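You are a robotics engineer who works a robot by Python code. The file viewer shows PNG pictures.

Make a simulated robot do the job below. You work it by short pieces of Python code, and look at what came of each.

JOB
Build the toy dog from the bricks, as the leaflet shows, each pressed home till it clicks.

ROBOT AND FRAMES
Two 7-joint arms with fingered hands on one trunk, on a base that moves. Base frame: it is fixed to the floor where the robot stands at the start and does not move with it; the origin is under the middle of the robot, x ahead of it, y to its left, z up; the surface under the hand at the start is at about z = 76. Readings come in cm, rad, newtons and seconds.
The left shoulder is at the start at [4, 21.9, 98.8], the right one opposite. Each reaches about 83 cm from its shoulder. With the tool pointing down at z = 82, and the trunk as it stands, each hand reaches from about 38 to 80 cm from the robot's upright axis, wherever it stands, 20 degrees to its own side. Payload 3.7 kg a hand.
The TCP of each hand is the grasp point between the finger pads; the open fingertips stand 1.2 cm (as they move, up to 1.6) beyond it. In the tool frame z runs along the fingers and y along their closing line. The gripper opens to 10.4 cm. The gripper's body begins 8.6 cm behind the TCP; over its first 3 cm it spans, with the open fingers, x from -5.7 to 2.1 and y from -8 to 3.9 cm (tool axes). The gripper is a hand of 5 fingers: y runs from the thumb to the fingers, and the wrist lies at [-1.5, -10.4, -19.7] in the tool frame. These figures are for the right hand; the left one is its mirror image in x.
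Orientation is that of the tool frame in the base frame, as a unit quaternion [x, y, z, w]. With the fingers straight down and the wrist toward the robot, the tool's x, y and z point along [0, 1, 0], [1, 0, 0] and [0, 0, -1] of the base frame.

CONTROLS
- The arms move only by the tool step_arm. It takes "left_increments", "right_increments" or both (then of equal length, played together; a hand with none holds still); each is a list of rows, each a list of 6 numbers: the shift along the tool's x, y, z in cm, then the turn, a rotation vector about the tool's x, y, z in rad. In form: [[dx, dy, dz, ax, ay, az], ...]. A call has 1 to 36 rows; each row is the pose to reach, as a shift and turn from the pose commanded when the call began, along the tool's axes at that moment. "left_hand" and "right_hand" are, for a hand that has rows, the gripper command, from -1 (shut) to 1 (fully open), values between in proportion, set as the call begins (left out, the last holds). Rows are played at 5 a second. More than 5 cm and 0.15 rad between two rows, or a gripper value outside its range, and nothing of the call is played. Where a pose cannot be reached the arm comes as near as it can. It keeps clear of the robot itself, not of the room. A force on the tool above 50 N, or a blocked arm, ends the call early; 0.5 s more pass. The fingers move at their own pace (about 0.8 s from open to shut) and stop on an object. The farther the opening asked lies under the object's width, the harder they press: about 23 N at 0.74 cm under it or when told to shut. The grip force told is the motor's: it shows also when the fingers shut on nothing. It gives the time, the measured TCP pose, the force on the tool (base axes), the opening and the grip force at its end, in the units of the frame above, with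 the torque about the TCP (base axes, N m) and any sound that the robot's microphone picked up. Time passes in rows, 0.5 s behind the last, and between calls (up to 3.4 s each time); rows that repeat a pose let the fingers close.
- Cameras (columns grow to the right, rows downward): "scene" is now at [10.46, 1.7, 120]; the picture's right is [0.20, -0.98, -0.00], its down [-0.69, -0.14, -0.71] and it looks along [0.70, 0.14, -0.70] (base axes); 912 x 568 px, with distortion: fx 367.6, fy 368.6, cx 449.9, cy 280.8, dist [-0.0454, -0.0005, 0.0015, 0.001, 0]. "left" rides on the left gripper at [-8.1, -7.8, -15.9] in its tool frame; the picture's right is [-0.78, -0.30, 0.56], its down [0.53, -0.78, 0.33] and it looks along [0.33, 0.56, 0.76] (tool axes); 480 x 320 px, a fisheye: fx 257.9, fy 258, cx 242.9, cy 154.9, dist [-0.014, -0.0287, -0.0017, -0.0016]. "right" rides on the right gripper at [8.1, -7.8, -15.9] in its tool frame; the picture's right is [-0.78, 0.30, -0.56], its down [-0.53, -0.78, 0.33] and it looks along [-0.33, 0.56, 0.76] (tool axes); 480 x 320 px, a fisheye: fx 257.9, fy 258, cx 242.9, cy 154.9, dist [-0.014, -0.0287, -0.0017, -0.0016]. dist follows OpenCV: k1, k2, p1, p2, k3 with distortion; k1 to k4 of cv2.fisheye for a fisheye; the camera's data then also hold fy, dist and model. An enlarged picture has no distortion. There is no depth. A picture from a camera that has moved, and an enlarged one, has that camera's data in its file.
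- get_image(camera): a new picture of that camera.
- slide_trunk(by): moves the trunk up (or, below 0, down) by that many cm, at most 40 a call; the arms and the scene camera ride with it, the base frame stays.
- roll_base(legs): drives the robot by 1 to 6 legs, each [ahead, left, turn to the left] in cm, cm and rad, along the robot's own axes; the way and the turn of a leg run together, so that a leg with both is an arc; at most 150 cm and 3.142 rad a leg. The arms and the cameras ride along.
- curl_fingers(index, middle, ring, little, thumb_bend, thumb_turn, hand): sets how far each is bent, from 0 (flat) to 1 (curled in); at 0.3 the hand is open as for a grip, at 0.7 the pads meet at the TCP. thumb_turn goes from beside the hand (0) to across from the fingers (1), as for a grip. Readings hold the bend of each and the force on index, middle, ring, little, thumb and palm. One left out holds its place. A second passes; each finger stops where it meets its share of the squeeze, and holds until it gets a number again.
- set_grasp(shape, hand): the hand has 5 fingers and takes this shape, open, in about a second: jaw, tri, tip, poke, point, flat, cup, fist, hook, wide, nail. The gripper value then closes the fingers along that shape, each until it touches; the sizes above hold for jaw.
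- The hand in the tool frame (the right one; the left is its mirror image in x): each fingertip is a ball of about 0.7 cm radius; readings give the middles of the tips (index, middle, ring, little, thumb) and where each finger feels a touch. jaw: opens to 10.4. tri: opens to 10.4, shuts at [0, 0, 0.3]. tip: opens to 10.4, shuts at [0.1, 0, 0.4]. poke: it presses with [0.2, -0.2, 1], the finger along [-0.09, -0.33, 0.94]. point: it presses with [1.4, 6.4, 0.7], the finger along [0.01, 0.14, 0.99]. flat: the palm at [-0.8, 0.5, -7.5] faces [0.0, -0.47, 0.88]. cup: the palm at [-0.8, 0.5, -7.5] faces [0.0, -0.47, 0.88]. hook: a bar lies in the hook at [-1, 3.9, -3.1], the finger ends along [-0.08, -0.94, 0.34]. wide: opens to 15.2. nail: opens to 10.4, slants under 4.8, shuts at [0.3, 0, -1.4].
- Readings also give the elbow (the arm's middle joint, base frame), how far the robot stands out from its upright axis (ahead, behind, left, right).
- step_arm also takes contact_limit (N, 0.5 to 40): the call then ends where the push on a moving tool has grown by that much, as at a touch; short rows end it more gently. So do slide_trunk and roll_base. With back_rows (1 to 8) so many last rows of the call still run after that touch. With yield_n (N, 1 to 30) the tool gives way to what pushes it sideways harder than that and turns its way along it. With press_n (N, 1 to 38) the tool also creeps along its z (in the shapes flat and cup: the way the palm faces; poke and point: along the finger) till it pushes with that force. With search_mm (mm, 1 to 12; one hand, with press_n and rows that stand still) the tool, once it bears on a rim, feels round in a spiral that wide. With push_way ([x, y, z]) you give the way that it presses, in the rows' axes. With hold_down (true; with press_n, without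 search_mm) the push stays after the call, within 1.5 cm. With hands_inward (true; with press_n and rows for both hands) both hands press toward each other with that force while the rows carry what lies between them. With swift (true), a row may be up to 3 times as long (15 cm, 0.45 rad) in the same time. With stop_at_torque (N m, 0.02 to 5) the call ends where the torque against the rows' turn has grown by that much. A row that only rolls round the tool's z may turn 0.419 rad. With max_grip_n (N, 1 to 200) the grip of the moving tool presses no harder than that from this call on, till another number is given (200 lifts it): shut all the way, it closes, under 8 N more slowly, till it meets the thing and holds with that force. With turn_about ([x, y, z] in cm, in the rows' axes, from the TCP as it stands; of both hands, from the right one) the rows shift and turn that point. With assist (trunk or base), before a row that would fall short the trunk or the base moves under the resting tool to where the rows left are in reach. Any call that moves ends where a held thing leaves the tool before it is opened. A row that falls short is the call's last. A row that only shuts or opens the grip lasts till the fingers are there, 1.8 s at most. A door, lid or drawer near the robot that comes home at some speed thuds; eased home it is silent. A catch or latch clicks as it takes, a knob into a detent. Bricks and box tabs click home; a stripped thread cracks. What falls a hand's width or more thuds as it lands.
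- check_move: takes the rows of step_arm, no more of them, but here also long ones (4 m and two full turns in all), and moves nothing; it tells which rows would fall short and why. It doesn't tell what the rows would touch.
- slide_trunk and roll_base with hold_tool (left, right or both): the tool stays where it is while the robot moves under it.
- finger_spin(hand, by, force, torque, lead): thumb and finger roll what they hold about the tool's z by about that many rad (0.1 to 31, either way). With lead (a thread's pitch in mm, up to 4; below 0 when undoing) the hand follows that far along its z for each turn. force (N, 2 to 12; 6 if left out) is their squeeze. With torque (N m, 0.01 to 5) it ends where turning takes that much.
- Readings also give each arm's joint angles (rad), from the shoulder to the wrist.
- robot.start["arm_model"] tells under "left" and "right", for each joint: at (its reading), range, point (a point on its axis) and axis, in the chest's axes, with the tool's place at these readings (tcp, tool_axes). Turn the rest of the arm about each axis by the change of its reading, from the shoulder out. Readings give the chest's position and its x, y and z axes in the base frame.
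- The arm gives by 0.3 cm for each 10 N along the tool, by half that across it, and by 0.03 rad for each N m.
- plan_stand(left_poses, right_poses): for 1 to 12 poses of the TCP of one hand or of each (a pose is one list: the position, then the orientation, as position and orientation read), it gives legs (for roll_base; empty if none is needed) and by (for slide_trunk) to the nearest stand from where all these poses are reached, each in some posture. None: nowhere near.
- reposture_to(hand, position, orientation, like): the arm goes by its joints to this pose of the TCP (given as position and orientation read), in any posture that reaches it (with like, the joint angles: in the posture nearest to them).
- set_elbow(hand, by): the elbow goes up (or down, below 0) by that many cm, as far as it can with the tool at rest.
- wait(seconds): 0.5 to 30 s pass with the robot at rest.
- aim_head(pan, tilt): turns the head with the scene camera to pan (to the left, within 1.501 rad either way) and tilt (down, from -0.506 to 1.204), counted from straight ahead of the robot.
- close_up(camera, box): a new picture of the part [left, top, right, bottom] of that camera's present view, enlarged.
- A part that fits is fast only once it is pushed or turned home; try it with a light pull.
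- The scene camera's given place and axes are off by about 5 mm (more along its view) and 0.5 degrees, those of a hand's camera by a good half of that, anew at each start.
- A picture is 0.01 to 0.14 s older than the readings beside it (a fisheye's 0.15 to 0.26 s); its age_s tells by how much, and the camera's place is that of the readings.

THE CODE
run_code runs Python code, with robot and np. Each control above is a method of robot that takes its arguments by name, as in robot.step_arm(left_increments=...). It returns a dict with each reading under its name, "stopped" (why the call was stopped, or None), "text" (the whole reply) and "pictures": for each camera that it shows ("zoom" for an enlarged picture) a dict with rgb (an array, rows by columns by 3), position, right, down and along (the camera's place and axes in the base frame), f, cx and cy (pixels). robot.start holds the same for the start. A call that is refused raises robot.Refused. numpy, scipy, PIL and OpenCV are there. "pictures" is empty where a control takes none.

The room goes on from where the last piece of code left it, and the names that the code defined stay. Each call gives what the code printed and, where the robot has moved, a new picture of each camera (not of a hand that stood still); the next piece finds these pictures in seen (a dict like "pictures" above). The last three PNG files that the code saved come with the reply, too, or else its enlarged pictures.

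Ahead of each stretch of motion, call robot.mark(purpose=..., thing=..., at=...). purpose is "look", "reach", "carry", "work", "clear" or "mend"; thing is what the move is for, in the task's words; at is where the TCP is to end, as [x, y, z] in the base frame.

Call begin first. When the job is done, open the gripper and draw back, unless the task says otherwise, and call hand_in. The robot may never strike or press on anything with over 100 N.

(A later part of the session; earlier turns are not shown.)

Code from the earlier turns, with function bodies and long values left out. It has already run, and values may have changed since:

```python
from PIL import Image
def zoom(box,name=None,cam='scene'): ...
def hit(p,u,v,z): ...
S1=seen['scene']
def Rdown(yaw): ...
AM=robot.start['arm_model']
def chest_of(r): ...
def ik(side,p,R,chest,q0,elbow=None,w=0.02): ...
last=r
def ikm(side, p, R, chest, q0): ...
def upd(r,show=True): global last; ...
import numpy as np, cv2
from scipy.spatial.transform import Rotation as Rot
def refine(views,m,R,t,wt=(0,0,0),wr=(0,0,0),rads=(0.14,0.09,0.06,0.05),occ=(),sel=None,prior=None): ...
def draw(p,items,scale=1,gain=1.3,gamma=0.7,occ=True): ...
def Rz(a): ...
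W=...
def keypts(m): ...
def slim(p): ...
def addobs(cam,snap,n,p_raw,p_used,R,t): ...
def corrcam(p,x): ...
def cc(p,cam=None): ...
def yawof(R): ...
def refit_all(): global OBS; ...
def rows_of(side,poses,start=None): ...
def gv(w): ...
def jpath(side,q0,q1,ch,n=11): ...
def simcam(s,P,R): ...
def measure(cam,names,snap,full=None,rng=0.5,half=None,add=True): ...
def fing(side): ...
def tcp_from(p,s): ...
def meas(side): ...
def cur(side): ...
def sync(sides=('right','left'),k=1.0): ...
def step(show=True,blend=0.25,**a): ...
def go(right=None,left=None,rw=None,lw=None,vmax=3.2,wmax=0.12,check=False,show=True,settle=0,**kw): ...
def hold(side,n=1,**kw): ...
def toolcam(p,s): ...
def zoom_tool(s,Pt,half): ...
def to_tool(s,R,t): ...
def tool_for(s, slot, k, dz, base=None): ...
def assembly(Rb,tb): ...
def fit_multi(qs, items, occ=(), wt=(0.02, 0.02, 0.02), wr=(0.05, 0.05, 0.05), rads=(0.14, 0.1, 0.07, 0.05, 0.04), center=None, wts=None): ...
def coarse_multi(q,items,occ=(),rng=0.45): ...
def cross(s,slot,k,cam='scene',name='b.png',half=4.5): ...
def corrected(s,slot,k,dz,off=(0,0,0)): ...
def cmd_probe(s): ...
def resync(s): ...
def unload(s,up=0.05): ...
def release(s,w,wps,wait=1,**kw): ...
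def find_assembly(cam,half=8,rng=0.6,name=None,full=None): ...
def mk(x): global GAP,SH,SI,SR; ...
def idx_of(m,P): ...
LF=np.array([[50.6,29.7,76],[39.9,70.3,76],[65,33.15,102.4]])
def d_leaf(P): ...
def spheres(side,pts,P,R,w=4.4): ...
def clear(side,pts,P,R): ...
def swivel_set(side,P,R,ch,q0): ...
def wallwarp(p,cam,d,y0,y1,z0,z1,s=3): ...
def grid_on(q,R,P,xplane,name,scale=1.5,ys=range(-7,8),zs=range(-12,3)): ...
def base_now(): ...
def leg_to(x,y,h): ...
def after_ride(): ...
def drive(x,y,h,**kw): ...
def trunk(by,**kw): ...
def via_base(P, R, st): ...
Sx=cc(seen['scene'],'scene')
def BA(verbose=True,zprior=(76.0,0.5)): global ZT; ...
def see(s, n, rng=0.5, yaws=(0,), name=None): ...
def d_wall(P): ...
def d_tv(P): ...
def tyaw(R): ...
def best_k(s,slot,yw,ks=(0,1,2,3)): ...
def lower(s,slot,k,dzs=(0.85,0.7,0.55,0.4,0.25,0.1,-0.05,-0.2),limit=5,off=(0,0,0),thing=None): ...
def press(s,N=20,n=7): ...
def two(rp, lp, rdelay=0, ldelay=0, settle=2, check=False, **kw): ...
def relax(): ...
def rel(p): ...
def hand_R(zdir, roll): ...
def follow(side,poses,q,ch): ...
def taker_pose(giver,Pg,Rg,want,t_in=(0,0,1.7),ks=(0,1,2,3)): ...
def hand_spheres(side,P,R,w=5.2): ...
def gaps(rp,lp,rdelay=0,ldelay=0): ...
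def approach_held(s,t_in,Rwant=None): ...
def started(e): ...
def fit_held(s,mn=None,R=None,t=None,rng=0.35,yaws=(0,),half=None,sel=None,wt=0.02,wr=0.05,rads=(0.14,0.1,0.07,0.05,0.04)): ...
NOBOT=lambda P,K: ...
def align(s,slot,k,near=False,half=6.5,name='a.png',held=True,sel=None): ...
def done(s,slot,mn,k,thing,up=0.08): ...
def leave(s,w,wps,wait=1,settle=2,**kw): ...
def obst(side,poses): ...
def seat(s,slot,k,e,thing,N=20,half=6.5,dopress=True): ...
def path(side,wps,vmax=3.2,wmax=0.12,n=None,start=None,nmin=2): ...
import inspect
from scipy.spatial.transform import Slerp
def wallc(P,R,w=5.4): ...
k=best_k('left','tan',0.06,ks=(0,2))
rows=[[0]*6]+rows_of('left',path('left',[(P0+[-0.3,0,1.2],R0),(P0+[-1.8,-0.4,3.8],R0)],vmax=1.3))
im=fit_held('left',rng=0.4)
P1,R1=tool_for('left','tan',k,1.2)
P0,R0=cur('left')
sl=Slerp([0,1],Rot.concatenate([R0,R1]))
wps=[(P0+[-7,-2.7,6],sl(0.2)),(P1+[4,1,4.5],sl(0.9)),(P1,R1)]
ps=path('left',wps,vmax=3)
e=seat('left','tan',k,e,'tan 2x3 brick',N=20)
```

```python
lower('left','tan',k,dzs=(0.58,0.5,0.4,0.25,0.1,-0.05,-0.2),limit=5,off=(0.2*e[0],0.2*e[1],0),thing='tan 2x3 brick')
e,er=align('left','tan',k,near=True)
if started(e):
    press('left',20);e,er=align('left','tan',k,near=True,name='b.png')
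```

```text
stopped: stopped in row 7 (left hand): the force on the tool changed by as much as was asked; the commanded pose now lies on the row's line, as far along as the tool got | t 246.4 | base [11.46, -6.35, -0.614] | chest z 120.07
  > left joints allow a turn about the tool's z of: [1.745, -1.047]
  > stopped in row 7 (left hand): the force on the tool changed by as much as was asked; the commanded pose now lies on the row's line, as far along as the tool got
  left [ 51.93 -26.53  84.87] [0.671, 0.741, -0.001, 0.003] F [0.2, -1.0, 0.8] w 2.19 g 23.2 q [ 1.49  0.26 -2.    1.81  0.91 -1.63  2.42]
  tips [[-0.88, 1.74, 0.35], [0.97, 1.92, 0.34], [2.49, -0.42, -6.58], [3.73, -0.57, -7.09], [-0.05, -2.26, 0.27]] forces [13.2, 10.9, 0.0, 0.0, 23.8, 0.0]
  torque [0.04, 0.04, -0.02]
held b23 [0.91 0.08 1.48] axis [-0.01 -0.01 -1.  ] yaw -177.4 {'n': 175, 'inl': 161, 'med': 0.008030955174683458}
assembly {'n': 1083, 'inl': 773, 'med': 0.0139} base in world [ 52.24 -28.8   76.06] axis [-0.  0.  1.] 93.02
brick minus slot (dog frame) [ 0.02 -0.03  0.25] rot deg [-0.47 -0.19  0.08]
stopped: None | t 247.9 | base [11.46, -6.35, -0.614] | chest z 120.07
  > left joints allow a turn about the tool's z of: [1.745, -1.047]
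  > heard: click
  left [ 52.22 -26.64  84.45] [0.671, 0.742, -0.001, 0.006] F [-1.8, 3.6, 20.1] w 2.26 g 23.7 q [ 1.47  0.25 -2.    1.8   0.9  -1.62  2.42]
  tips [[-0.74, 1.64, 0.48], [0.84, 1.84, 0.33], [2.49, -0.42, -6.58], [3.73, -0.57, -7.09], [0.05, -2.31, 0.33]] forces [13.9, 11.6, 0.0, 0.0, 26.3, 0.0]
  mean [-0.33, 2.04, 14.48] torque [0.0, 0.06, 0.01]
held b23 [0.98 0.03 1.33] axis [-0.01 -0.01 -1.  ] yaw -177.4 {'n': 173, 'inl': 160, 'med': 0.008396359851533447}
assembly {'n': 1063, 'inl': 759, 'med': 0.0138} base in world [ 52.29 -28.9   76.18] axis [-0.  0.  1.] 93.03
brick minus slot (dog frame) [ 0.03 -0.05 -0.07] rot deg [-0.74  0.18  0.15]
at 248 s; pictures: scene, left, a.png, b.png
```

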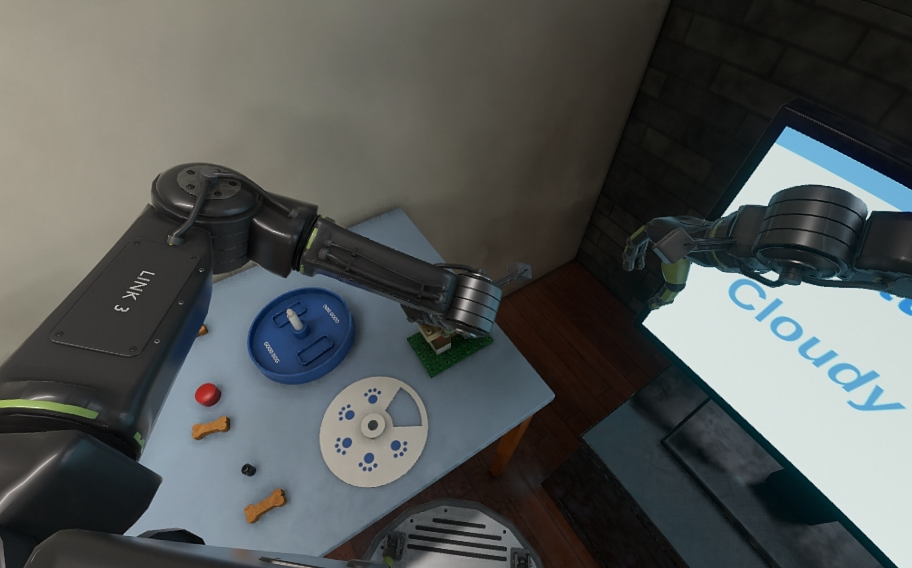

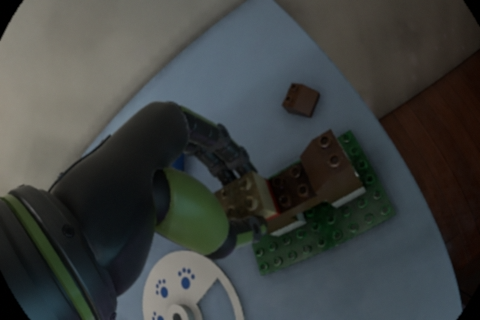

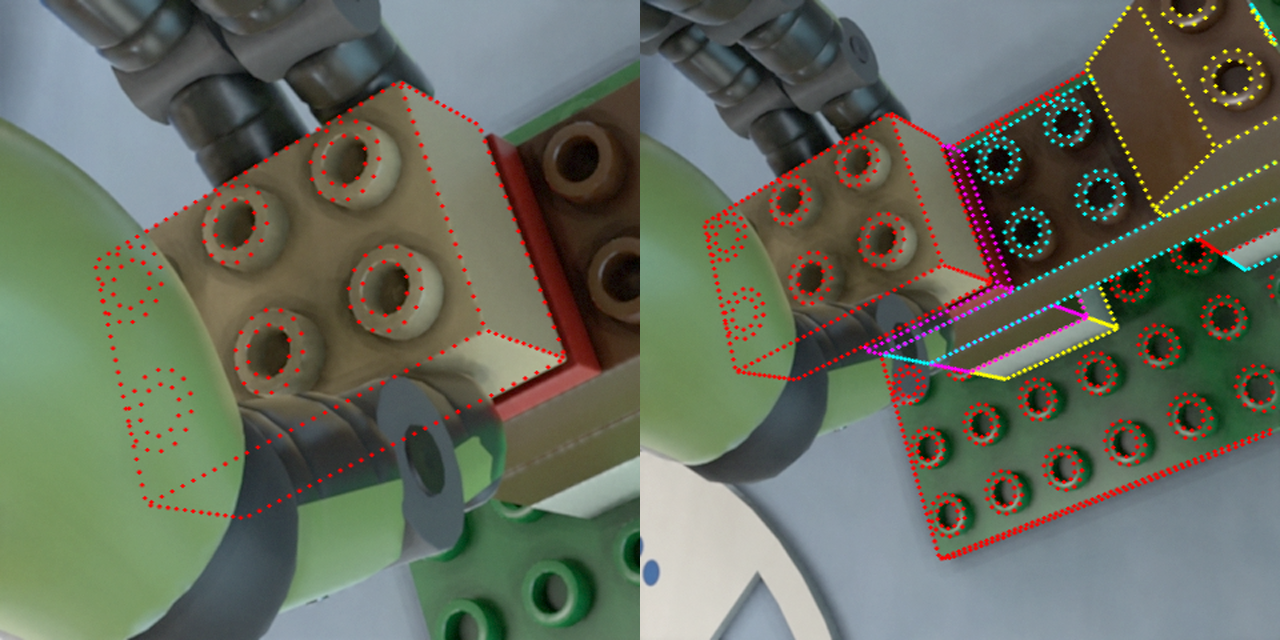

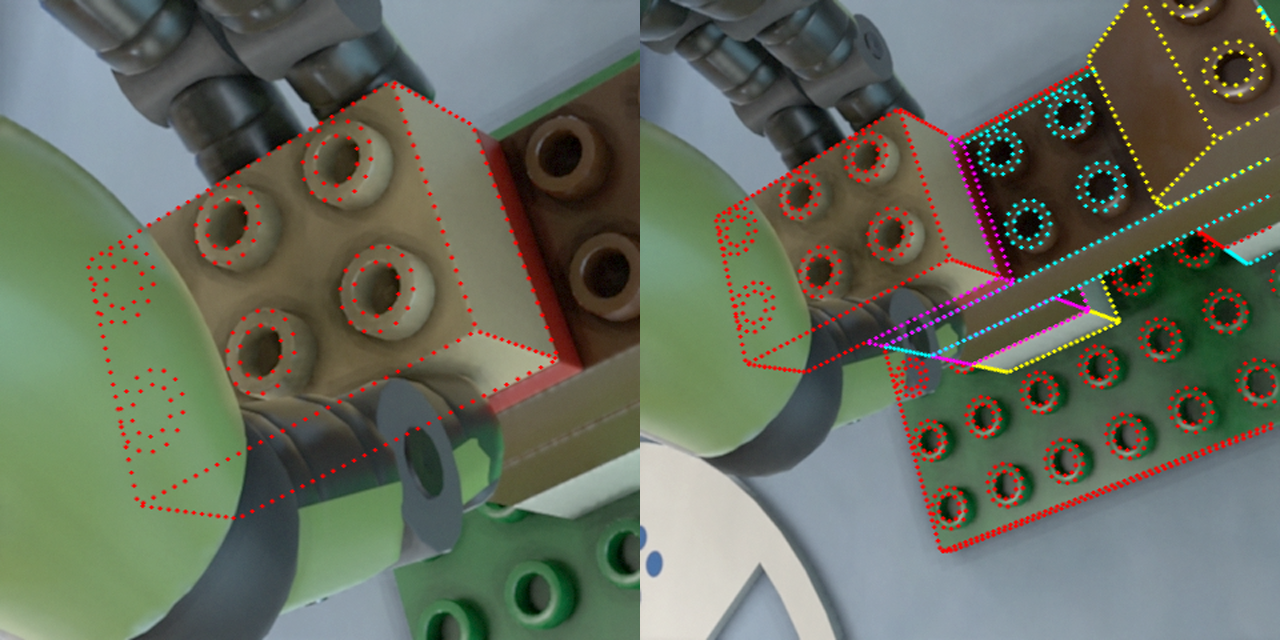

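```python
print({n:(W[n][0],np.round(W[n][2],2),round(np.degrees(yawof(W[n][1])),1)) for n in W})
print(last['stands out'],last['robot x, y, heading'],last['chest position'])
```

```text
{'base': ('base', array([ 52.22, -28.75,  75.95]), np.float64(92.3)), 'white': ('b22', array([ 70.11, -28.34,  76.08]), np.float64(-3.4)), 'br26': ('b26', array([ 80.13, -24.58,  78.42]), np.float64(-45.7)), 'tan': ('b23', array([ 86.31, -13.87,  76.08]), np.float64(-107.3)), 'br22': ('b22', array([85.18, 11.66, 76.08]), np.float64(22.1)), 'slopeA': ('slope', array([85.02, 20.52, 76.08]), np.float64(93.2)), 'slopeB': ('slope', array([ 63.37, -32.62,  76.08]), np.float64(-135.3)), 'red': ('p22', array([83.24, 37.58, 76.08]), np.float64(32.1)), 'br22u': ('b22', array([ 40.29, -31.52,  78.42]), np.float64(45.8)), 'earA': ('ear', array([46.7 , 11.03, 76.08]), np.float64(24.5)), 'white2': ('b22', array([83.09, 64.31, 76.08]), np.float64(-170.8)), 'black': ('p12', array([75.27, 50.45, 76.08]), np.float64(-35.5)), 'base0': ('base', array([ 52.36, -28.6 ,  76.08]), np.float64(93.1)), 'inhand': ('b22', array([ 47.91, -33.81,  97.95]), np.float64(150.8))}
[52.1, 31.7, 34.4, 57.0] [11.46, -6.35, -0.614] [11.24, -6.44, 120.07]
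at 248 s; pictures: none, as the robot has not moved
```

```python
p=robot.get_image(camera='scene')['pictures']['scene']
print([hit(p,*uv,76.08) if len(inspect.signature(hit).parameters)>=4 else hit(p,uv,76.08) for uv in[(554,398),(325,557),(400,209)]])
print(LF)
```

```text
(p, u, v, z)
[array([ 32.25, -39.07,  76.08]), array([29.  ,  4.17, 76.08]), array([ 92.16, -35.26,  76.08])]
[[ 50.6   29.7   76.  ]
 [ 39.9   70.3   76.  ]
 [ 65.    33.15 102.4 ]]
at 248 s; pictures: none, as the robot has not moved
```

```python
print('ST',globals().get('ST'))
def chest_at(st,z=None):
    c,A=chest_of(last);b=base_now();T=Rz(st[2]-b[2])
    c2=T.apply(c-[b[0],b[1],0])+[st[0],st[1],0]
    if z: c2[2]=z
    return c2,T.as_matrix()@A
def ride(P,R,b,st):
    T=Rz(st[2]-b[2]);return T.apply(np.array(P,float)-[b[0],b[1],0])+[st[0],st[1],0],T*R
def sim(side,poses,q,ch):
    out=dict(spindle=99,leaf=99,wall=99,tv=99,margin=9,err=0,dq=0);lo,hi=np.array(AM[side]['range']).T
    for P,R in poses:
        qn,e,pts=ik(side,P,R,ch,q,w=0.05);out['dq']=round(max(out['dq'],np.abs(qn-q).max()),2);q=qn
        S=np.r_[spheres(side,pts,P,R),hand_spheres(side,P,R)];c,r=S[:,:3],S[:,3]
        sp=np.c_[np.full(len(c),67.3),np.full(len(c),-3.5),np.clip(c[:,2],76,85)]
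        for n,d in(('spindle',np.linalg.norm(c-sp,axis=1)-1),('leaf',d_leaf(c)),('wall',d_wall(c)),('tv',d_tv(c))): out[n]=round(float(min(out[n],(d-r).min())),1)
        out['margin']=round(float(min(out['margin'],np.minimum(q-lo,hi-q).min())),2);out['err']=round(float(max(out['err'],e)),2)
    return q,out,pts[3].round(0)
SC=(18.5,30,-0.68);b=base_now()
Rk=Rdown(np.radians(-125.5));Pk=np.array([75.27,50.45,76.08])
for Pc_ in ([72,46,106],[73,48,108],[70,44,106]):
    Pv,Rv=via_base(Pc_,Rk,SC);P0,R0=cur('left');sl=Slerp([0,1],Rot.concatenate([R0,Rv]))
    wps=[(P0+[0,0.3,4],R0),((P0+Pv)/2+[0,0,4],sl(0.45)),(Pv,Rv)]
    ps=path('left',wps);q,o,el=sim('left',ps,np.array(last['left_joint angles']),chest_of(last));print(Pv,len(ps),o,el,q.round(2))
    worst=[]
    for f in np.linspace(0,1,9):
        st=np.array(b)+(np.array(SC)-b)*f;_,o,_=sim('left',[ride(Pv,Rv,b,st)],q,chest_at(st));worst.append((o['leaf'],o['wall']))
    print('  ride',worst)
    ps=path('left',[(Pk+[0,0,16],Rk),(Pk+[0,0,-0.7],Rk)],start=(np.array(Pc_,float),Rk));print('  down',sim('left',ps,q,chest_at(SC)))
```

```text
ST (18.5, 30, -0.68)
[ 63.79  13.14 106.  ] 22 {'spindle': 13.3, 'leaf': 16.5, 'wall': 15.3, 'tv': 29.1, 'margin': 0.11, 'err': 0.0, 'dq': np.float64(0.31)} [ 45.  35. 119.] [ 2.19  1.64 -1.97  1.6   2.19 -1.74 -1.42]
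  ride [(16.5, 15.3), (12.7, 13.9), (9.1, 12.6), (6.1, 11.3), (3.1, 10.0), (2.6, 8.7), (3.6, 7.4), (5.1, 6.1), (6.9, 4.8)]
  down (array([ 1.34,  1.24, -2.35,  1.01,  2.84, -1.13, -2.4 ]), {'spindle': 47.4, 'leaf': 6.8, 'wall': 1.3, 'tv': 99.0, 'margin': 0.02, 'err': 0.0, 'dq': np.float64(0.14)}, array([ 62.,  60., 116.]))
[ 64.65  15.21 108.  ] 22 {'spindle': 13.7, 'leaf': 15.2, 'wall': 14.3, 'tv': 29.1, 'margin': 0.1, 'err': 0.0, 'dq': np.float64(0.32)} [ 46.  35. 120.] [ 2.21  1.63 -1.92  1.51  2.19 -1.83 -1.44]
  ride [(15.2, 14.3), (11.6, 13.0), (8.5, 11.6), (5.6, 10.3), (4.0, 9.0), (4.9, 7.6), (6.1, 6.3), (7.5, 5.0), (9.1, 3.7)]
  down (array([ 1.33,  1.24, -2.34,  1.01,  2.84, -1.13, -2.4 ]), {'spindle': 47.4, 'leaf': 7.8, 'wall': 1.3, 'tv': 99.0, 'margin': 0.03, 'err': 0.0, 'dq': np.float64(0.14)}, array([ 62.,  61., 116.]))
[ 61.92  11.02 106.  ] 22 {'spindle': 14.0, 'leaf': 18.2, 'wall': 17.3, 'tv': 29.1, 'margin': 0.1, 'err': 0.0, 'dq': np.float64(0.31)} [ 45.  35. 119.] [ 2.2   1.66 -1.97  1.71  2.2  -1.69 -1.34]
  ride [(18.2, 17.3), (14.7, 15.9), (10.7, 14.6), (7.0, 13.3), (4.1, 12.0), (1.4, 10.8), (2.2, 9.5), (3.3, 8.2), (4.8, 6.9)]
  down (array([ 1.34,  1.24, -2.35,  1.01,  2.85, -1.13, -2.4 ]), {'spindle': 47.4, 'leaf': 5.0, 'wall': 1.3, 'tv': 99.0, 'margin': 0.02, 'err': 0.0, 'dq': np.float64(0.15)}, array([ 62.,  60., 116.]))
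at 248 s; pictures: none, as the robot has not moved
```

```python
print(np.round(AM['left']['range'],2).tolist(),last['trunk travel left (down, up)'])
q0=np.array([1.34,1.24,-2.35,1.01,2.84,-1.13,-2.4])
def Rlean(yaw,deg): return Rdown(np.radians(yaw))*Rot.from_rotvec([0,np.radians(deg),0])
print(Rlean(-125.5,10).apply([1.5,-10.4,-19.7]),Rk.apply([1.5,-10.4,-19.7]))
res=[]
for st in [(18.5,30,-0.68),(18.5,25,-0.68),(18.5,35,-0.68),(16,30,-0.68),(18.5,30,-0.5),(18.5,30,-0.9),(18.5,38,-0.5),(18.5,42,-0.68)]:
  for tilt in (0,10,16):
    R=Rlean(-125.5,tilt);ch=chest_at(st)
    q,e,m,pts=ikm('left',Pk+[0,0,-0.7],R,ch,q0)
    _,o,el=sim('left',[(Pk+[0,0,-0.7],R)],q,ch)
    print(st,tilt,q.round(2),'e',round(e,2),'m',round(m,2),o['leaf'],o['wall'],el)
```

```text
[[-1.15, 2.97], [-0.4, 2.57], [-2.57, 2.57], [0.03, 2.51], [-2.86, 2.86], [-2.01, 2.01], [-3.0, 3.0]] [-43.8, 3.3]
[ 4.46  9.6  19.66] [ 7.26  7.6  19.7 ]
(18.5, 30, -0.68) 0 [ 0.64  1.29 -1.28  1.01  2.36 -1.24 -2.19] e 0.0 m 0.5 4.0 1.3 [ 59.  63. 112.]
(18.5, 30, -0.68) 10 [ 0.2   1.34 -0.8   1.14  2.36 -1.12 -2.3 ] e 0.0 m 0.5 3.7 4.0 [ 57.  66. 112.]
(18.5, 30, -0.68) 16 [-0.11  1.33 -0.46  1.19  2.36 -1.06 -2.38] e 0.0 m 0.5 2.5 5.6 [ 55.  68. 112.]
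(18.5, 25, -0.68) 0 [ 0.5   1.3  -1.12  0.89  2.36 -1.34 -2.31] e 0.0 m 0.5 3.3 1.3 [ 58.  59. 112.]
(18.5, 25, -0.68) 10 [ 0.    1.33 -0.58  1.02  2.36 -1.22 -2.41] e 0.0 m 0.5 2.4 4.0 [ 56.  62. 112.]
(18.5, 25, -0.68) 16 [-0.27  1.31 -0.27  1.07  2.36 -1.18 -2.49] e 0.0 m 0.5 1.2 5.6 [ 54.  63. 111.]
(18.5, 35, -0.68) 0 [ 0.81  1.25 -1.44  1.08  2.36 -1.16 -2.09] e 0.0 m 0.5 4.7 1.3 [ 60.  67. 112.]
(18.5, 35, -0.68) 10 [ 0.47  1.33 -1.09  1.22  2.36 -1.02 -2.2 ] e 0.0 m 0.5 4.3 4.0 [ 58.  70. 112.]
(18.5, 35, -0.68) 16 [ 0.18  1.34 -0.77  1.28  2.36 -0.95 -2.29] e 0.0 m 0.5 3.7 5.6 [ 57.  71. 112.]
(16, 30, -0.68) 0 [ 0.75  1.21 -1.34  0.82  2.36 -1.33 -2.24] e 0.0 m 0.5 2.5 1.3 [ 58.  61. 111.]
(16, 30, -0.68) 10 [ 0.42  1.29 -0.97  0.98  2.36 -1.2  -2.33] e 0.0 m 0.5 2.4 4.0 [ 56.  64. 111.]
(16, 30, -0.68) 16 [ 0.15  1.3  -0.68  1.05  2.36 -1.13 -2.41] e 0.0 m 0.5 1.3 5.6 [ 54.  66. 111.]
(18.5, 30, -0.5) 0 [ 1.03  1.03 -1.64  0.84  2.36 -1.3  -2.19] e 0.0 m 0.5 2.5 1.3 [ 58.  63. 111.]
(18.5, 30, -0.5) 10 [ 0.9   1.15 -1.47  1.01  2.36 -1.15 -2.28] e 0.0 m 0.5 2.7 4.0 [ 56.  66. 111.]
(18.5, 30, -0.5) 16 [ 0.75  1.2  -1.31  1.09  2.36 -1.09 -2.36] e 0.0 m 0.5 1.8 5.6 [ 54.  68. 111.]
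(18.5, 30, -0.9) 0 [-0.68  1.24  0.18  1.09  2.2  -1.3  -2.18] e 0.0 m 0.47 2.9 1.3 [ 58.  63. 111.]
(18.5, 30, -0.9) 10 [ 1.55  1.68 -2.57  1.25  2.86 -0.95 -2.62] e 0.58 m 0.0 8.4 4.0 [ 61.  62. 119.]
(18.5, 30, -0.9) 16 [ 1.59  1.76 -2.57  1.3   2.86 -0.9  -2.71] e 0.74 m 0.0 7.3 5.6 [ 60.  64. 118.]
(18.5, 38, -0.5) 0 [ 1.11  0.94 -1.72  0.93  2.36 -1.19 -2.03] e 0.0 m 0.5 3.3 1.3 [ 60.  68. 111.]
(18.5, 38, -0.5) 10 [ 1.04  1.06 -1.63  1.11  2.36 -1.02 -2.13] e 0.0 m 0.5 3.4 4.0 [ 58.  71. 111.]
(18.5, 38, -0.5) 16 [ 0.95  1.11 -1.54  1.19  2.36 -0.93 -2.2 ] e 0.0 m 0.5 3.0 5.6 [ 57.  73. 111.]
(18.5, 42, -0.68) 0 [ 0.98  1.16 -1.61  1.13  2.36 -1.07 -1.96] e 0.0 m 0.5 5.2 1.3 [ 62.  71. 112.]
(18.5, 42, -0.68) 10 [ 0.82  1.25 -1.45  1.28  2.36 -0.91 -2.07] e 0.0 m 0.5 5.4 4.0 [ 61.  74. 112.]
(18.5, 42, -0.68) 16 [ 0.64  1.29 -1.27  1.35  2.36 -0.82 -2.15] e 0.0 m 0.5 5.1 5.6 [ 59.  76. 112.]
at 248 s; pictures: none, as the robot has not moved
```

```python
ps0=robot.start['pictures']['scene'];Image.fromarray(ps0['rgb']).save('s.png')
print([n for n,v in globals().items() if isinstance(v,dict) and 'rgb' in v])
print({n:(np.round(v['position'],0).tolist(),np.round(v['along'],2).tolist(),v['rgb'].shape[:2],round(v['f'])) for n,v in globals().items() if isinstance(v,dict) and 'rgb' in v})
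```

```text
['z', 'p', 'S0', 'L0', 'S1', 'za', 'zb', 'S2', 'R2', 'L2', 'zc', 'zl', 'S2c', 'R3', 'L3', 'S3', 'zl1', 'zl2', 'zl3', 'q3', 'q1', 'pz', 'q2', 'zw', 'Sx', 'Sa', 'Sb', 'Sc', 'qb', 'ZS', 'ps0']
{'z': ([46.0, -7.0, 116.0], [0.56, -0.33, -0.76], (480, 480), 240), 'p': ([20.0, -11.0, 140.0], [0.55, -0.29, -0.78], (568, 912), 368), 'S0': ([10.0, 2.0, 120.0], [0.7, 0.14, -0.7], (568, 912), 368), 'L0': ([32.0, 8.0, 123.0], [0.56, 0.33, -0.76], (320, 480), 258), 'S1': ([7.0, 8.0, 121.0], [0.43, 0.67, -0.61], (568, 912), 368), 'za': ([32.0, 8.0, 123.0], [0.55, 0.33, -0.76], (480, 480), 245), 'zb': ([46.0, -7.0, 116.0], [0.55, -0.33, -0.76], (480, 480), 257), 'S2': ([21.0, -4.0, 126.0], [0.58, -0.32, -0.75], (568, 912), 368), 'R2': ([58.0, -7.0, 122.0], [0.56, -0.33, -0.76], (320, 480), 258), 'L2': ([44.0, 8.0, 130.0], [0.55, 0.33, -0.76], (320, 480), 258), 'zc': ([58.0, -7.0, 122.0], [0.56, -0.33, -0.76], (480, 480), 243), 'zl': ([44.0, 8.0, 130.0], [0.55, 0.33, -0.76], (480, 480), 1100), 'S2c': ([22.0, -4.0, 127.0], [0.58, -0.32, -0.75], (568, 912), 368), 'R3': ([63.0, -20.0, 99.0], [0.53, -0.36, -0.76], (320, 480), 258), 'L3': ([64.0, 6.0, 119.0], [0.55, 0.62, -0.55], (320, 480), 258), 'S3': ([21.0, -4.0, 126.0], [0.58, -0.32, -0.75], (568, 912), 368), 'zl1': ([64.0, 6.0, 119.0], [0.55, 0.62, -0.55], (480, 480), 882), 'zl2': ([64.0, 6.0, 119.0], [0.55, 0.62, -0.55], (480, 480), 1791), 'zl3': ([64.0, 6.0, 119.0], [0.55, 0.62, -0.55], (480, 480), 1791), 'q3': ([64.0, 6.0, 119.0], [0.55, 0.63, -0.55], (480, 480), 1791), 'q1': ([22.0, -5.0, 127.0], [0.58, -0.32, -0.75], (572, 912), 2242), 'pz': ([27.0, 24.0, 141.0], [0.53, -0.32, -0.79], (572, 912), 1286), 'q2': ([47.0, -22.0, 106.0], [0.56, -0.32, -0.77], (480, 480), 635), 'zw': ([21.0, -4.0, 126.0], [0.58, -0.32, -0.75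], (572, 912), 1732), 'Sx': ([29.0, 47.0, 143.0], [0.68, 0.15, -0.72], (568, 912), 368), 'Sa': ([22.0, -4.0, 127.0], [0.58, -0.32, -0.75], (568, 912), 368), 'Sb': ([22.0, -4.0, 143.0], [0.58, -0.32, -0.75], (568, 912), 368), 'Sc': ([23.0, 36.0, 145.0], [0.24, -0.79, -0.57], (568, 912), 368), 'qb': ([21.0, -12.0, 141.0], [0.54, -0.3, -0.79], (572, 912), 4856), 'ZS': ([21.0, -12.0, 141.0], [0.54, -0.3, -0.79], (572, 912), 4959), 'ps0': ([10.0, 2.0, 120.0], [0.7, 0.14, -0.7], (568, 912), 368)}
at 248 s; pictures: s.png
```

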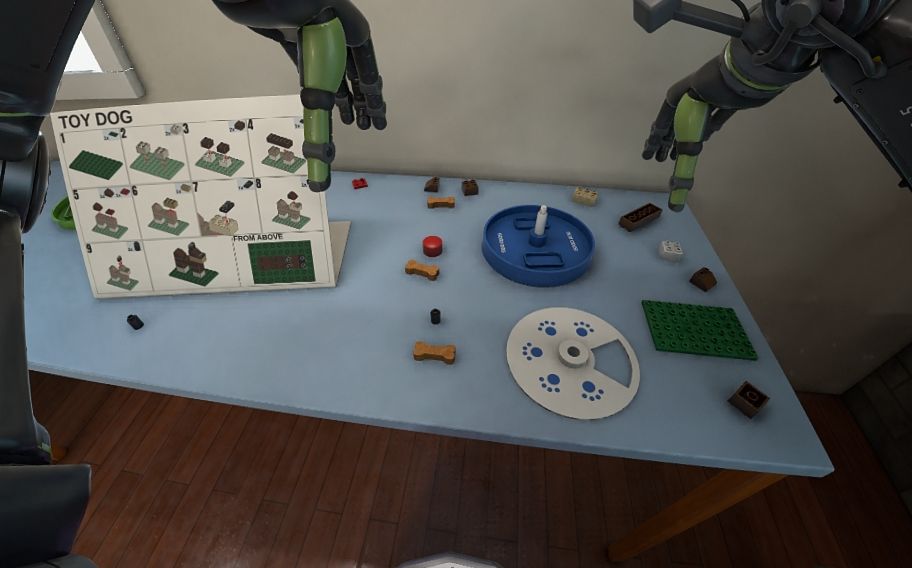

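```python
print('left leg foot',hit(ps0,55,458,0.0),'right leg foot',hit(ps0,618,555,0.0))
print('prop rear corner',hit(ps0,350,222,76.08),hit(ps0,335,286,76.08))
for n in('Sx','Sc','pz'):
    v=globals()[n];print(n,v.get('state',{}).get('robot x, y, heading'))
Image.fromarray(Sx['rgb']).save('s.png');Image.fromarray(S1['rgb']).save('a.png')
```

```text
left leg foot [ 23.31 137.66   0.  ] right leg foot [ 36.15 -39.4    0.  ]
prop rear corner [67.28 34.19 76.08] [49.37 29.45 76.08]
Sx None
Sc None
pz [18.8, 29.82, -0.671]
at 248 s; pictures: s.png, a.png
```

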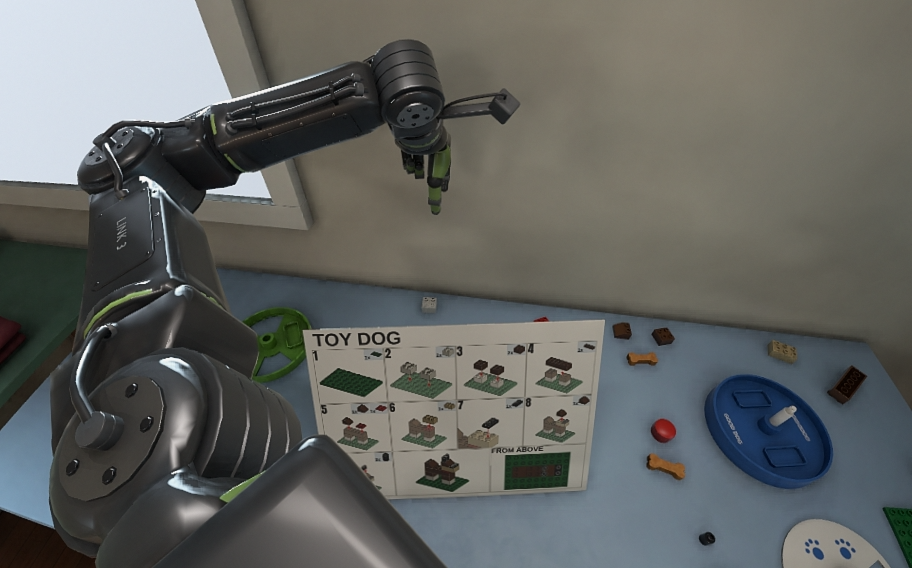

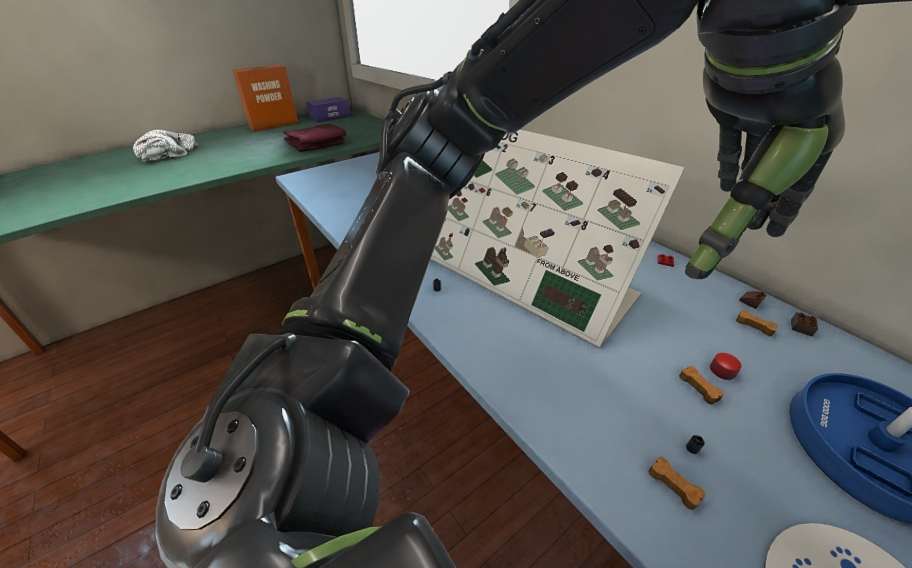

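```python
SC=(18.3,40,-0.68);b=base_now()
Rk=Rlean(-125.5,8);Pc_=np.array([73,49.5,109.])
Pv,Rv=via_base(Pc_,Rk,SC);P0,R0=cur('left');sl=Slerp([0,1],Rot.concatenate([R0,Rv]))
wps=[(P0+[0,0.3,4],R0),((P0+Pv)/2+[0,0,4],sl(0.45)),(Pv,Rv)]
ps=path('left',wps);q,o,el=sim('left',ps,np.array(last['left_joint angles']),chest_of(last));print(Pv,len(ps),o,el,q.round(2),obst('left',ps),gaps([cur('right')],ps).min())
worst=[];wr=[]
for f in np.linspace(0,1,11):
    st=np.array(b)+(np.array(SC)-b)*f;_,o,_=sim('left',[ride(Pv,Rv,b,st)],q,chest_at(st));worst.append((o['leaf'],o['wall']))
    Pr,Rr=ride(*cur('right'),b,st);_,o,_=sim('right',[(Pr,Rr)],np.array(last['right_joint angles']),chest_at(st));wr.append((o['leaf'],o['tv'],o['spindle']))
print('  ride',worst);print('  right',wr,Pr)
ps=path('left',[(Pk+[0,0,16],Rk),(Pk+[0,0,-0.7],Rk)],start=(Pc_,Rk));print('  down',sim('left',ps,q,chest_at(SC)))
go(left=wps,check=True)
```

```text
[ 65.41   6.74 109.  ] 22 {'spindle': 14.9, 'leaf': 18.9, 'wall': 16.3, 'tv': 29.1, 'margin': 0.14, 'err': 0.0, 'dq': np.float64(0.29)} [ 47.  34. 121.] [ 2.23  1.55 -1.97  1.66  2.22 -1.57 -1.36] {'spindle': 20.0, 'leaf': 18.9, 'wall': 16.6, 'tv': 29.3, 'table': 12.5, 'dog': 4.4} 11.0
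  ride [(19.3, 16.3), (18.0, 15.2), (15.9, 14.1), (12.4, 13.1), (9.3, 12.0), (6.5, 11.0), (5.4, 9.9), (6.3, 8.9), (7.3, 7.8), (8.6, 6.8), (10.0, 5.8)]
  right [(78.1, 8.7, 55.7), (74.0, 13.1, 52.0), (69.9, 17.5, 48.3), (65.9, 22.1, 44.7), (61.9, 26.7, 41.3), (58.0, 31.3, 38.0), (54.1, 36.0, 35.0), (50.4, 40.6, 32.4), (46.8, 45.3, 30.2), (43.4, 50.0, 28.4), (40.1, 54.7, 27.3)] [ 39.04  -5.97 100.03]
  down (array([ 1.36,  1.21, -2.24,  1.23,  2.77, -0.86, -2.3 ]), {'spindle': 47.7, 'leaf': 7.8, 'wall': 3.4, 'tv': 99.0, 'margin': 0.09, 'err': 0.0, 'dq': np.float64(0.11)}, array([ 63.,  70., 116.]))
22 rows; ['every row is in reach']
at 248 s; pictures: scene
```

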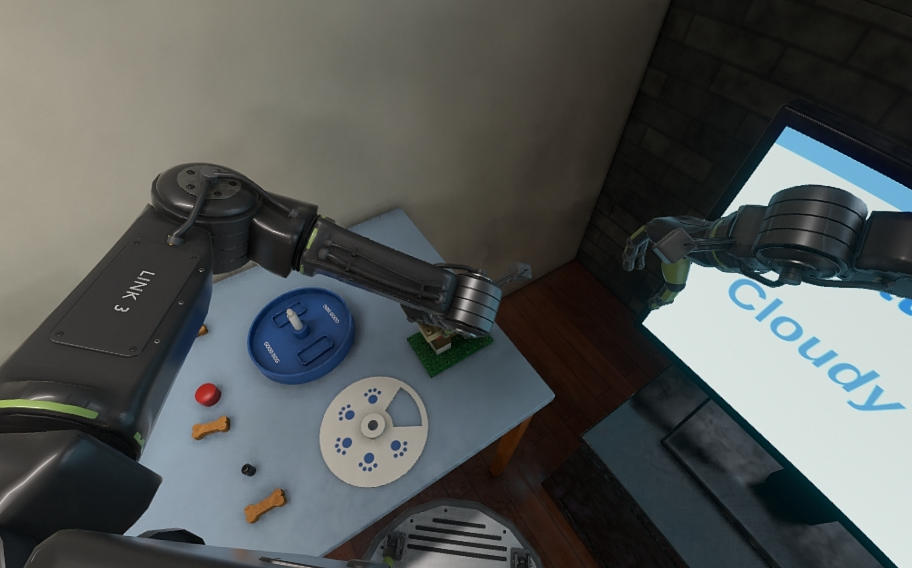

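```python
done('left','tan','b23',k,'tan 2x3 brick')
W['base']=('base',W['base'][1],np.array([W['base'][2][0],W['base'][2][1],76.08]))
P0,R0=cur('left');sl=Slerp([0,1],Rot.concatenate([R0,Rv]))
wps=[(P0+[0,0.3,4],R0),((P0+Pv)/2+[0,0,4],sl(0.45)),(Pv,Rv)]
leave('left',5.2,wps,wait=2,settle=0)
robot.mark(purpose='reach',thing='black 1x2 plate',at=(Pk+[0,0,-0.7]).tolist())
r=upd(robot.set_grasp(shape='nail',hand='left'))
print(last['left_elbow'])
q=np.array(last['left_joint angles']);b=base_now()
print([ (o['leaf'],o['wall']) for o in [sim('left',[ride(*cur('left'),b,np.array(b)+(np.array(SC)-b)*f)],q,chest_at(np.array(b)+(np.array(SC)-b)*f))[1] for f in np.linspace(0,1,11)]])
Rb_,tb_,_=find_assembly('scene',name='b.png')
```

```text
stopped: None | t 248.8 | base [11.46, -6.36, -0.614] | chest z 120.12
  > left joints allow a turn about the tool's z of: [1.745, -1.047]
  left [ 51.92 -26.44  84.52] [0.671, 0.742, 0.0, 0.003] F [0.0, -0.3, -0.3] w 2.13 g 23.0 q [ 1.48  0.26 -2.    1.81  0.9  -1.64  2.42]
stopped: None | t 255.4 | base [11.46, -6.35, -0.614] | chest z 119.99
  > left joints allow a turn about the tool's z of: [1.92, -3.84]
  left [ 65.62   6.62 109.22] [0.96, -0.272, 0.068, 0.018] F [0.3, 0.6, -0.7] w 5.24 g 0.0 q [ 2.18  1.55 -1.9   1.67  2.22 -1.57 -1.34]
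stopped: None | t 256.3 | base [11.46, -6.35, -0.614] | chest z 119.99
  right [ 35.12 -50.98  99.98] [0.833, 0.554, 0.0, 0.0] F [0.0, 0.4, -0.7] w 5.36 g 0.0 q [ 2.07  1.1  -2.17  2.19 -2.04  0.92 -2.1 ]
  left [ 65.62   6.62 109.23] [0.96, -0.272, 0.068, 0.018] F [0.8, 0.4, 0.1] w 9.4 g 0.0 q [ 2.18  1.55 -1.9   1.67  2.22 -1.57 -1.34]
[47.68, 33.68, 120.97]
[(18.9, 16.2), (17.6, 15.2), (15.9, 14.1), (12.5, 13.0), (9.4, 12.0), (6.6, 10.9), (5.5, 9.9), (6.3, 8.9), (7.4, 7.8), (8.6, 6.8), (10.0, 5.7)]
scene base [ 51.88 -28.88  76.2 ] 92.39 {'n': 1985, 'inl': 1704, 'med': 0.0099}
at 256 s; pictures: scene, left, b.png
```

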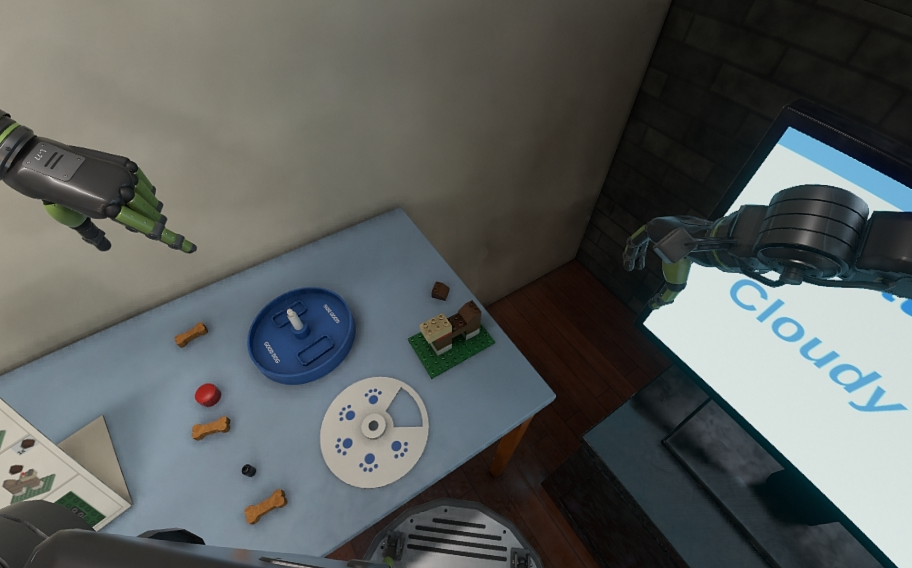

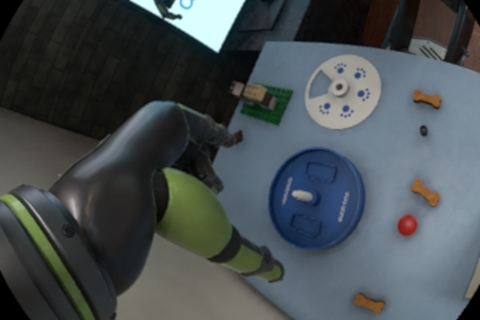

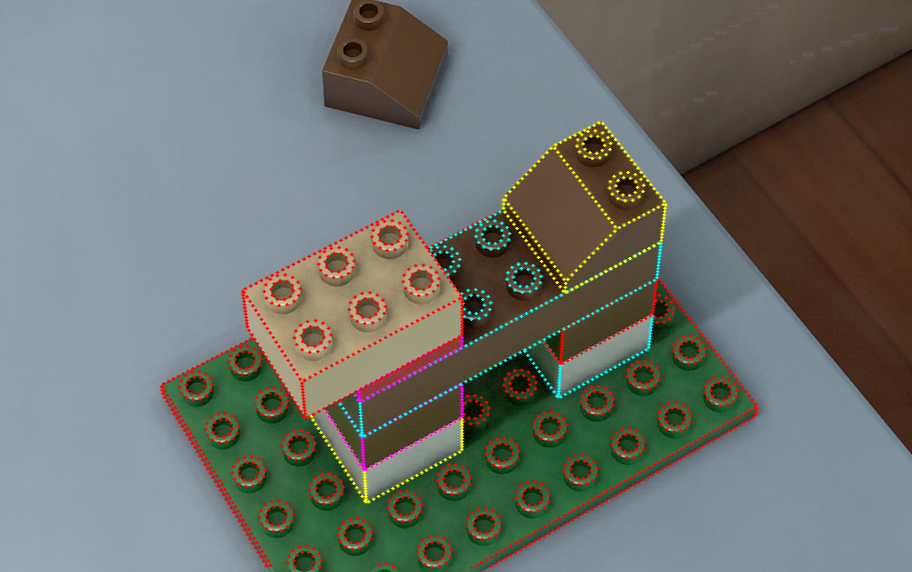

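```python
drive(*SC)
print(cur('left')[0],last['left_elbow'])
```

```text
stopped: None | t 259.3 | base [18.66, 39.27, -0.692] | chest z 120.0
  right [38.88 -6.87 99.99] [0.853, 0.522, 0.001, -0.001] F [-0.7, -0.5, 0.9] w 5.36 g 0.1 q [ 2.07  1.1  -2.17  2.19 -2.04  0.92 -2.1 ]
  left [ 73.2   48.25 109.03] [0.949, -0.307, 0.066, 0.02] F [0.3, -0.5, 0.3] w 9.89 g 0.1 q [ 2.17  1.55 -1.9   1.67  2.22 -1.57 -1.34]
[ 73.25  48.43 109.13] [57.29, 76.82, 121.12]
at 259 s; pictures: scene, right, left
```

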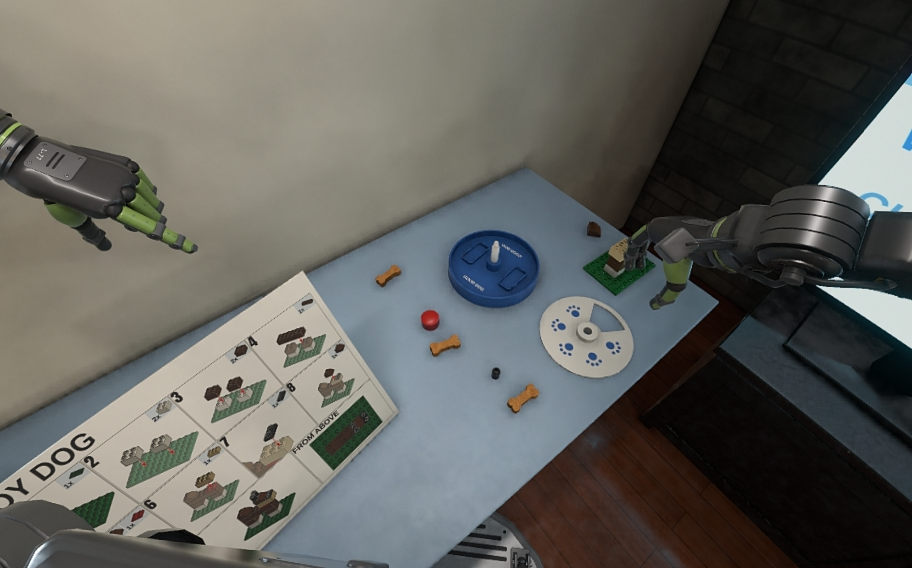

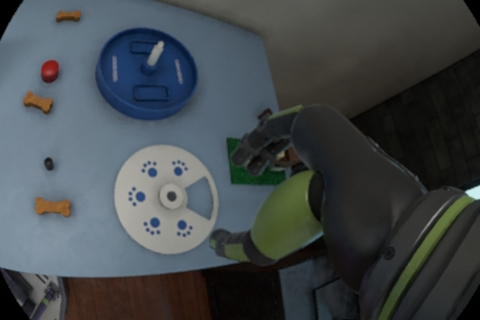

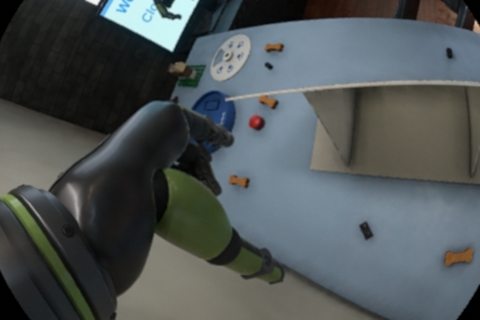

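```python
Rw,tw=see('left','black',rng=1.0,name='a.png')
z=zoom([180,350,400,550],'b.png','scene')
z=zoom([295,385,390,480],'c.png','scene')
```

```text
see black [74.88 50.33 76.17] d [-0.39 -0.12  0.09] -35.8 {'n': 86, 'inl': 57, 'med': 0.01383395867776303}
at 259 s; pictures: a.png, b.png, c.png
```

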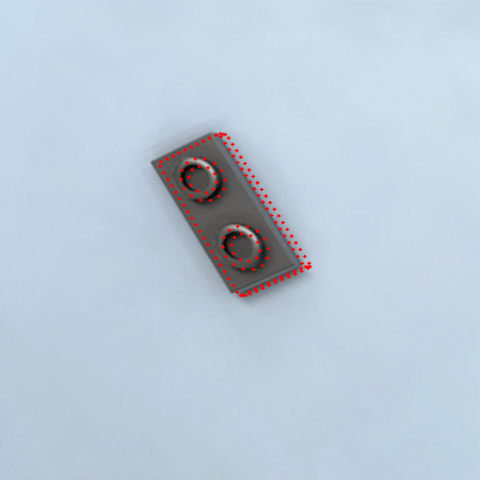

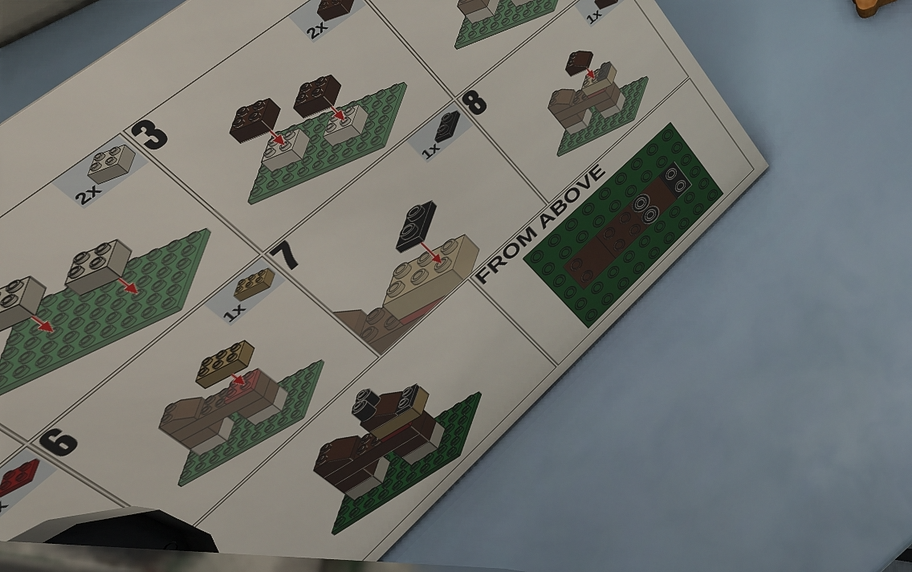

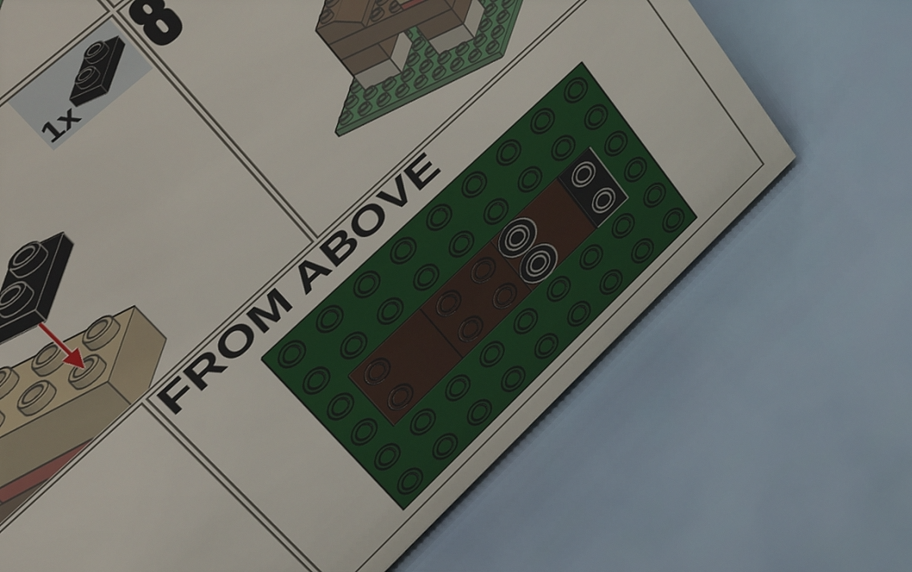

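```python
W['black']=('p12',Rw,np.array([tw[0]+0.1,tw[1]-0.05,76.08]))
Rk=Rlean(np.degrees(yawof(Rw))-90,8);Pk=W['black'][2].copy()
Pa=Pk+[0,0,3.6]
wps=[(Pk+[-0.6,-0.5,17],Rk),(Pa,Rk)]
ps=path('left',wps+[(Pk+[0,0,-0.7],Rk)]);print(sim('left',ps,np.array(last['left_joint angles']),chest_of(last)))
r=go(left=wps+[(Pk+[0,0,-0.7],Rk)],check=True)
if 'every row is in reach' in r['text']:
    go(left=wps,lw=4.3,vmax=2.8,settle=2)
    print(last['left_elbow'],obst('left',[cur('left')]));fing('left')
    Rw,tw=see('left','black',rng=0.7,name='a.png')
```

```text
(array([ 1.36,  1.25, -2.23,  1.26,  2.75, -0.85, -2.3 ]), {'spindle': 47.5, 'leaf': 6.9, 'wall': 3.7, 'tv': 99.0, 'margin': 0.12, 'err': 0.0, 'dq': np.float64(0.11)}, array([ 63.,  70., 116.]))
13 rows; ['every row is in reach']
stopped: None | t 262.6 | base [18.66, 39.28, -0.692] | chest z 119.88
  > left joints allow a turn about the tool's z of: [1.92, -1.047]
  left [75.09 50.23 79.83] [0.949, -0.307, 0.066, 0.02] F [-0.2, -0.6, 1.1] w 4.31 g 0.0 q [ 1.42  1.36 -2.1   1.39  2.52 -0.92 -2.09]
[60.96, 72.67, 117.58] {'spindle': 48.2, 'leaf': 9.6, 'wall': 4.0, 'tv': 99.0, 'table': 6.0, 'dog': 71.4}
  tips [[-0.07, 2.88, -1.38], [0.86, -0.45, -4.7], [2.51, -0.69, -5.48], [3.63, -0.76, -6.18], [-0.13, -2.84, -1.55]] forces [0.0, 0.1, 0.1, 0.1, 0.0, 0.0]
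see black [74.93 50.19 76.11] d [-0.05 -0.09  0.03] -35.6 {'n': 146, 'inl': 116, 'med': 0.007302774432886408}
at 263 s; pictures: scene, left, a.png
```

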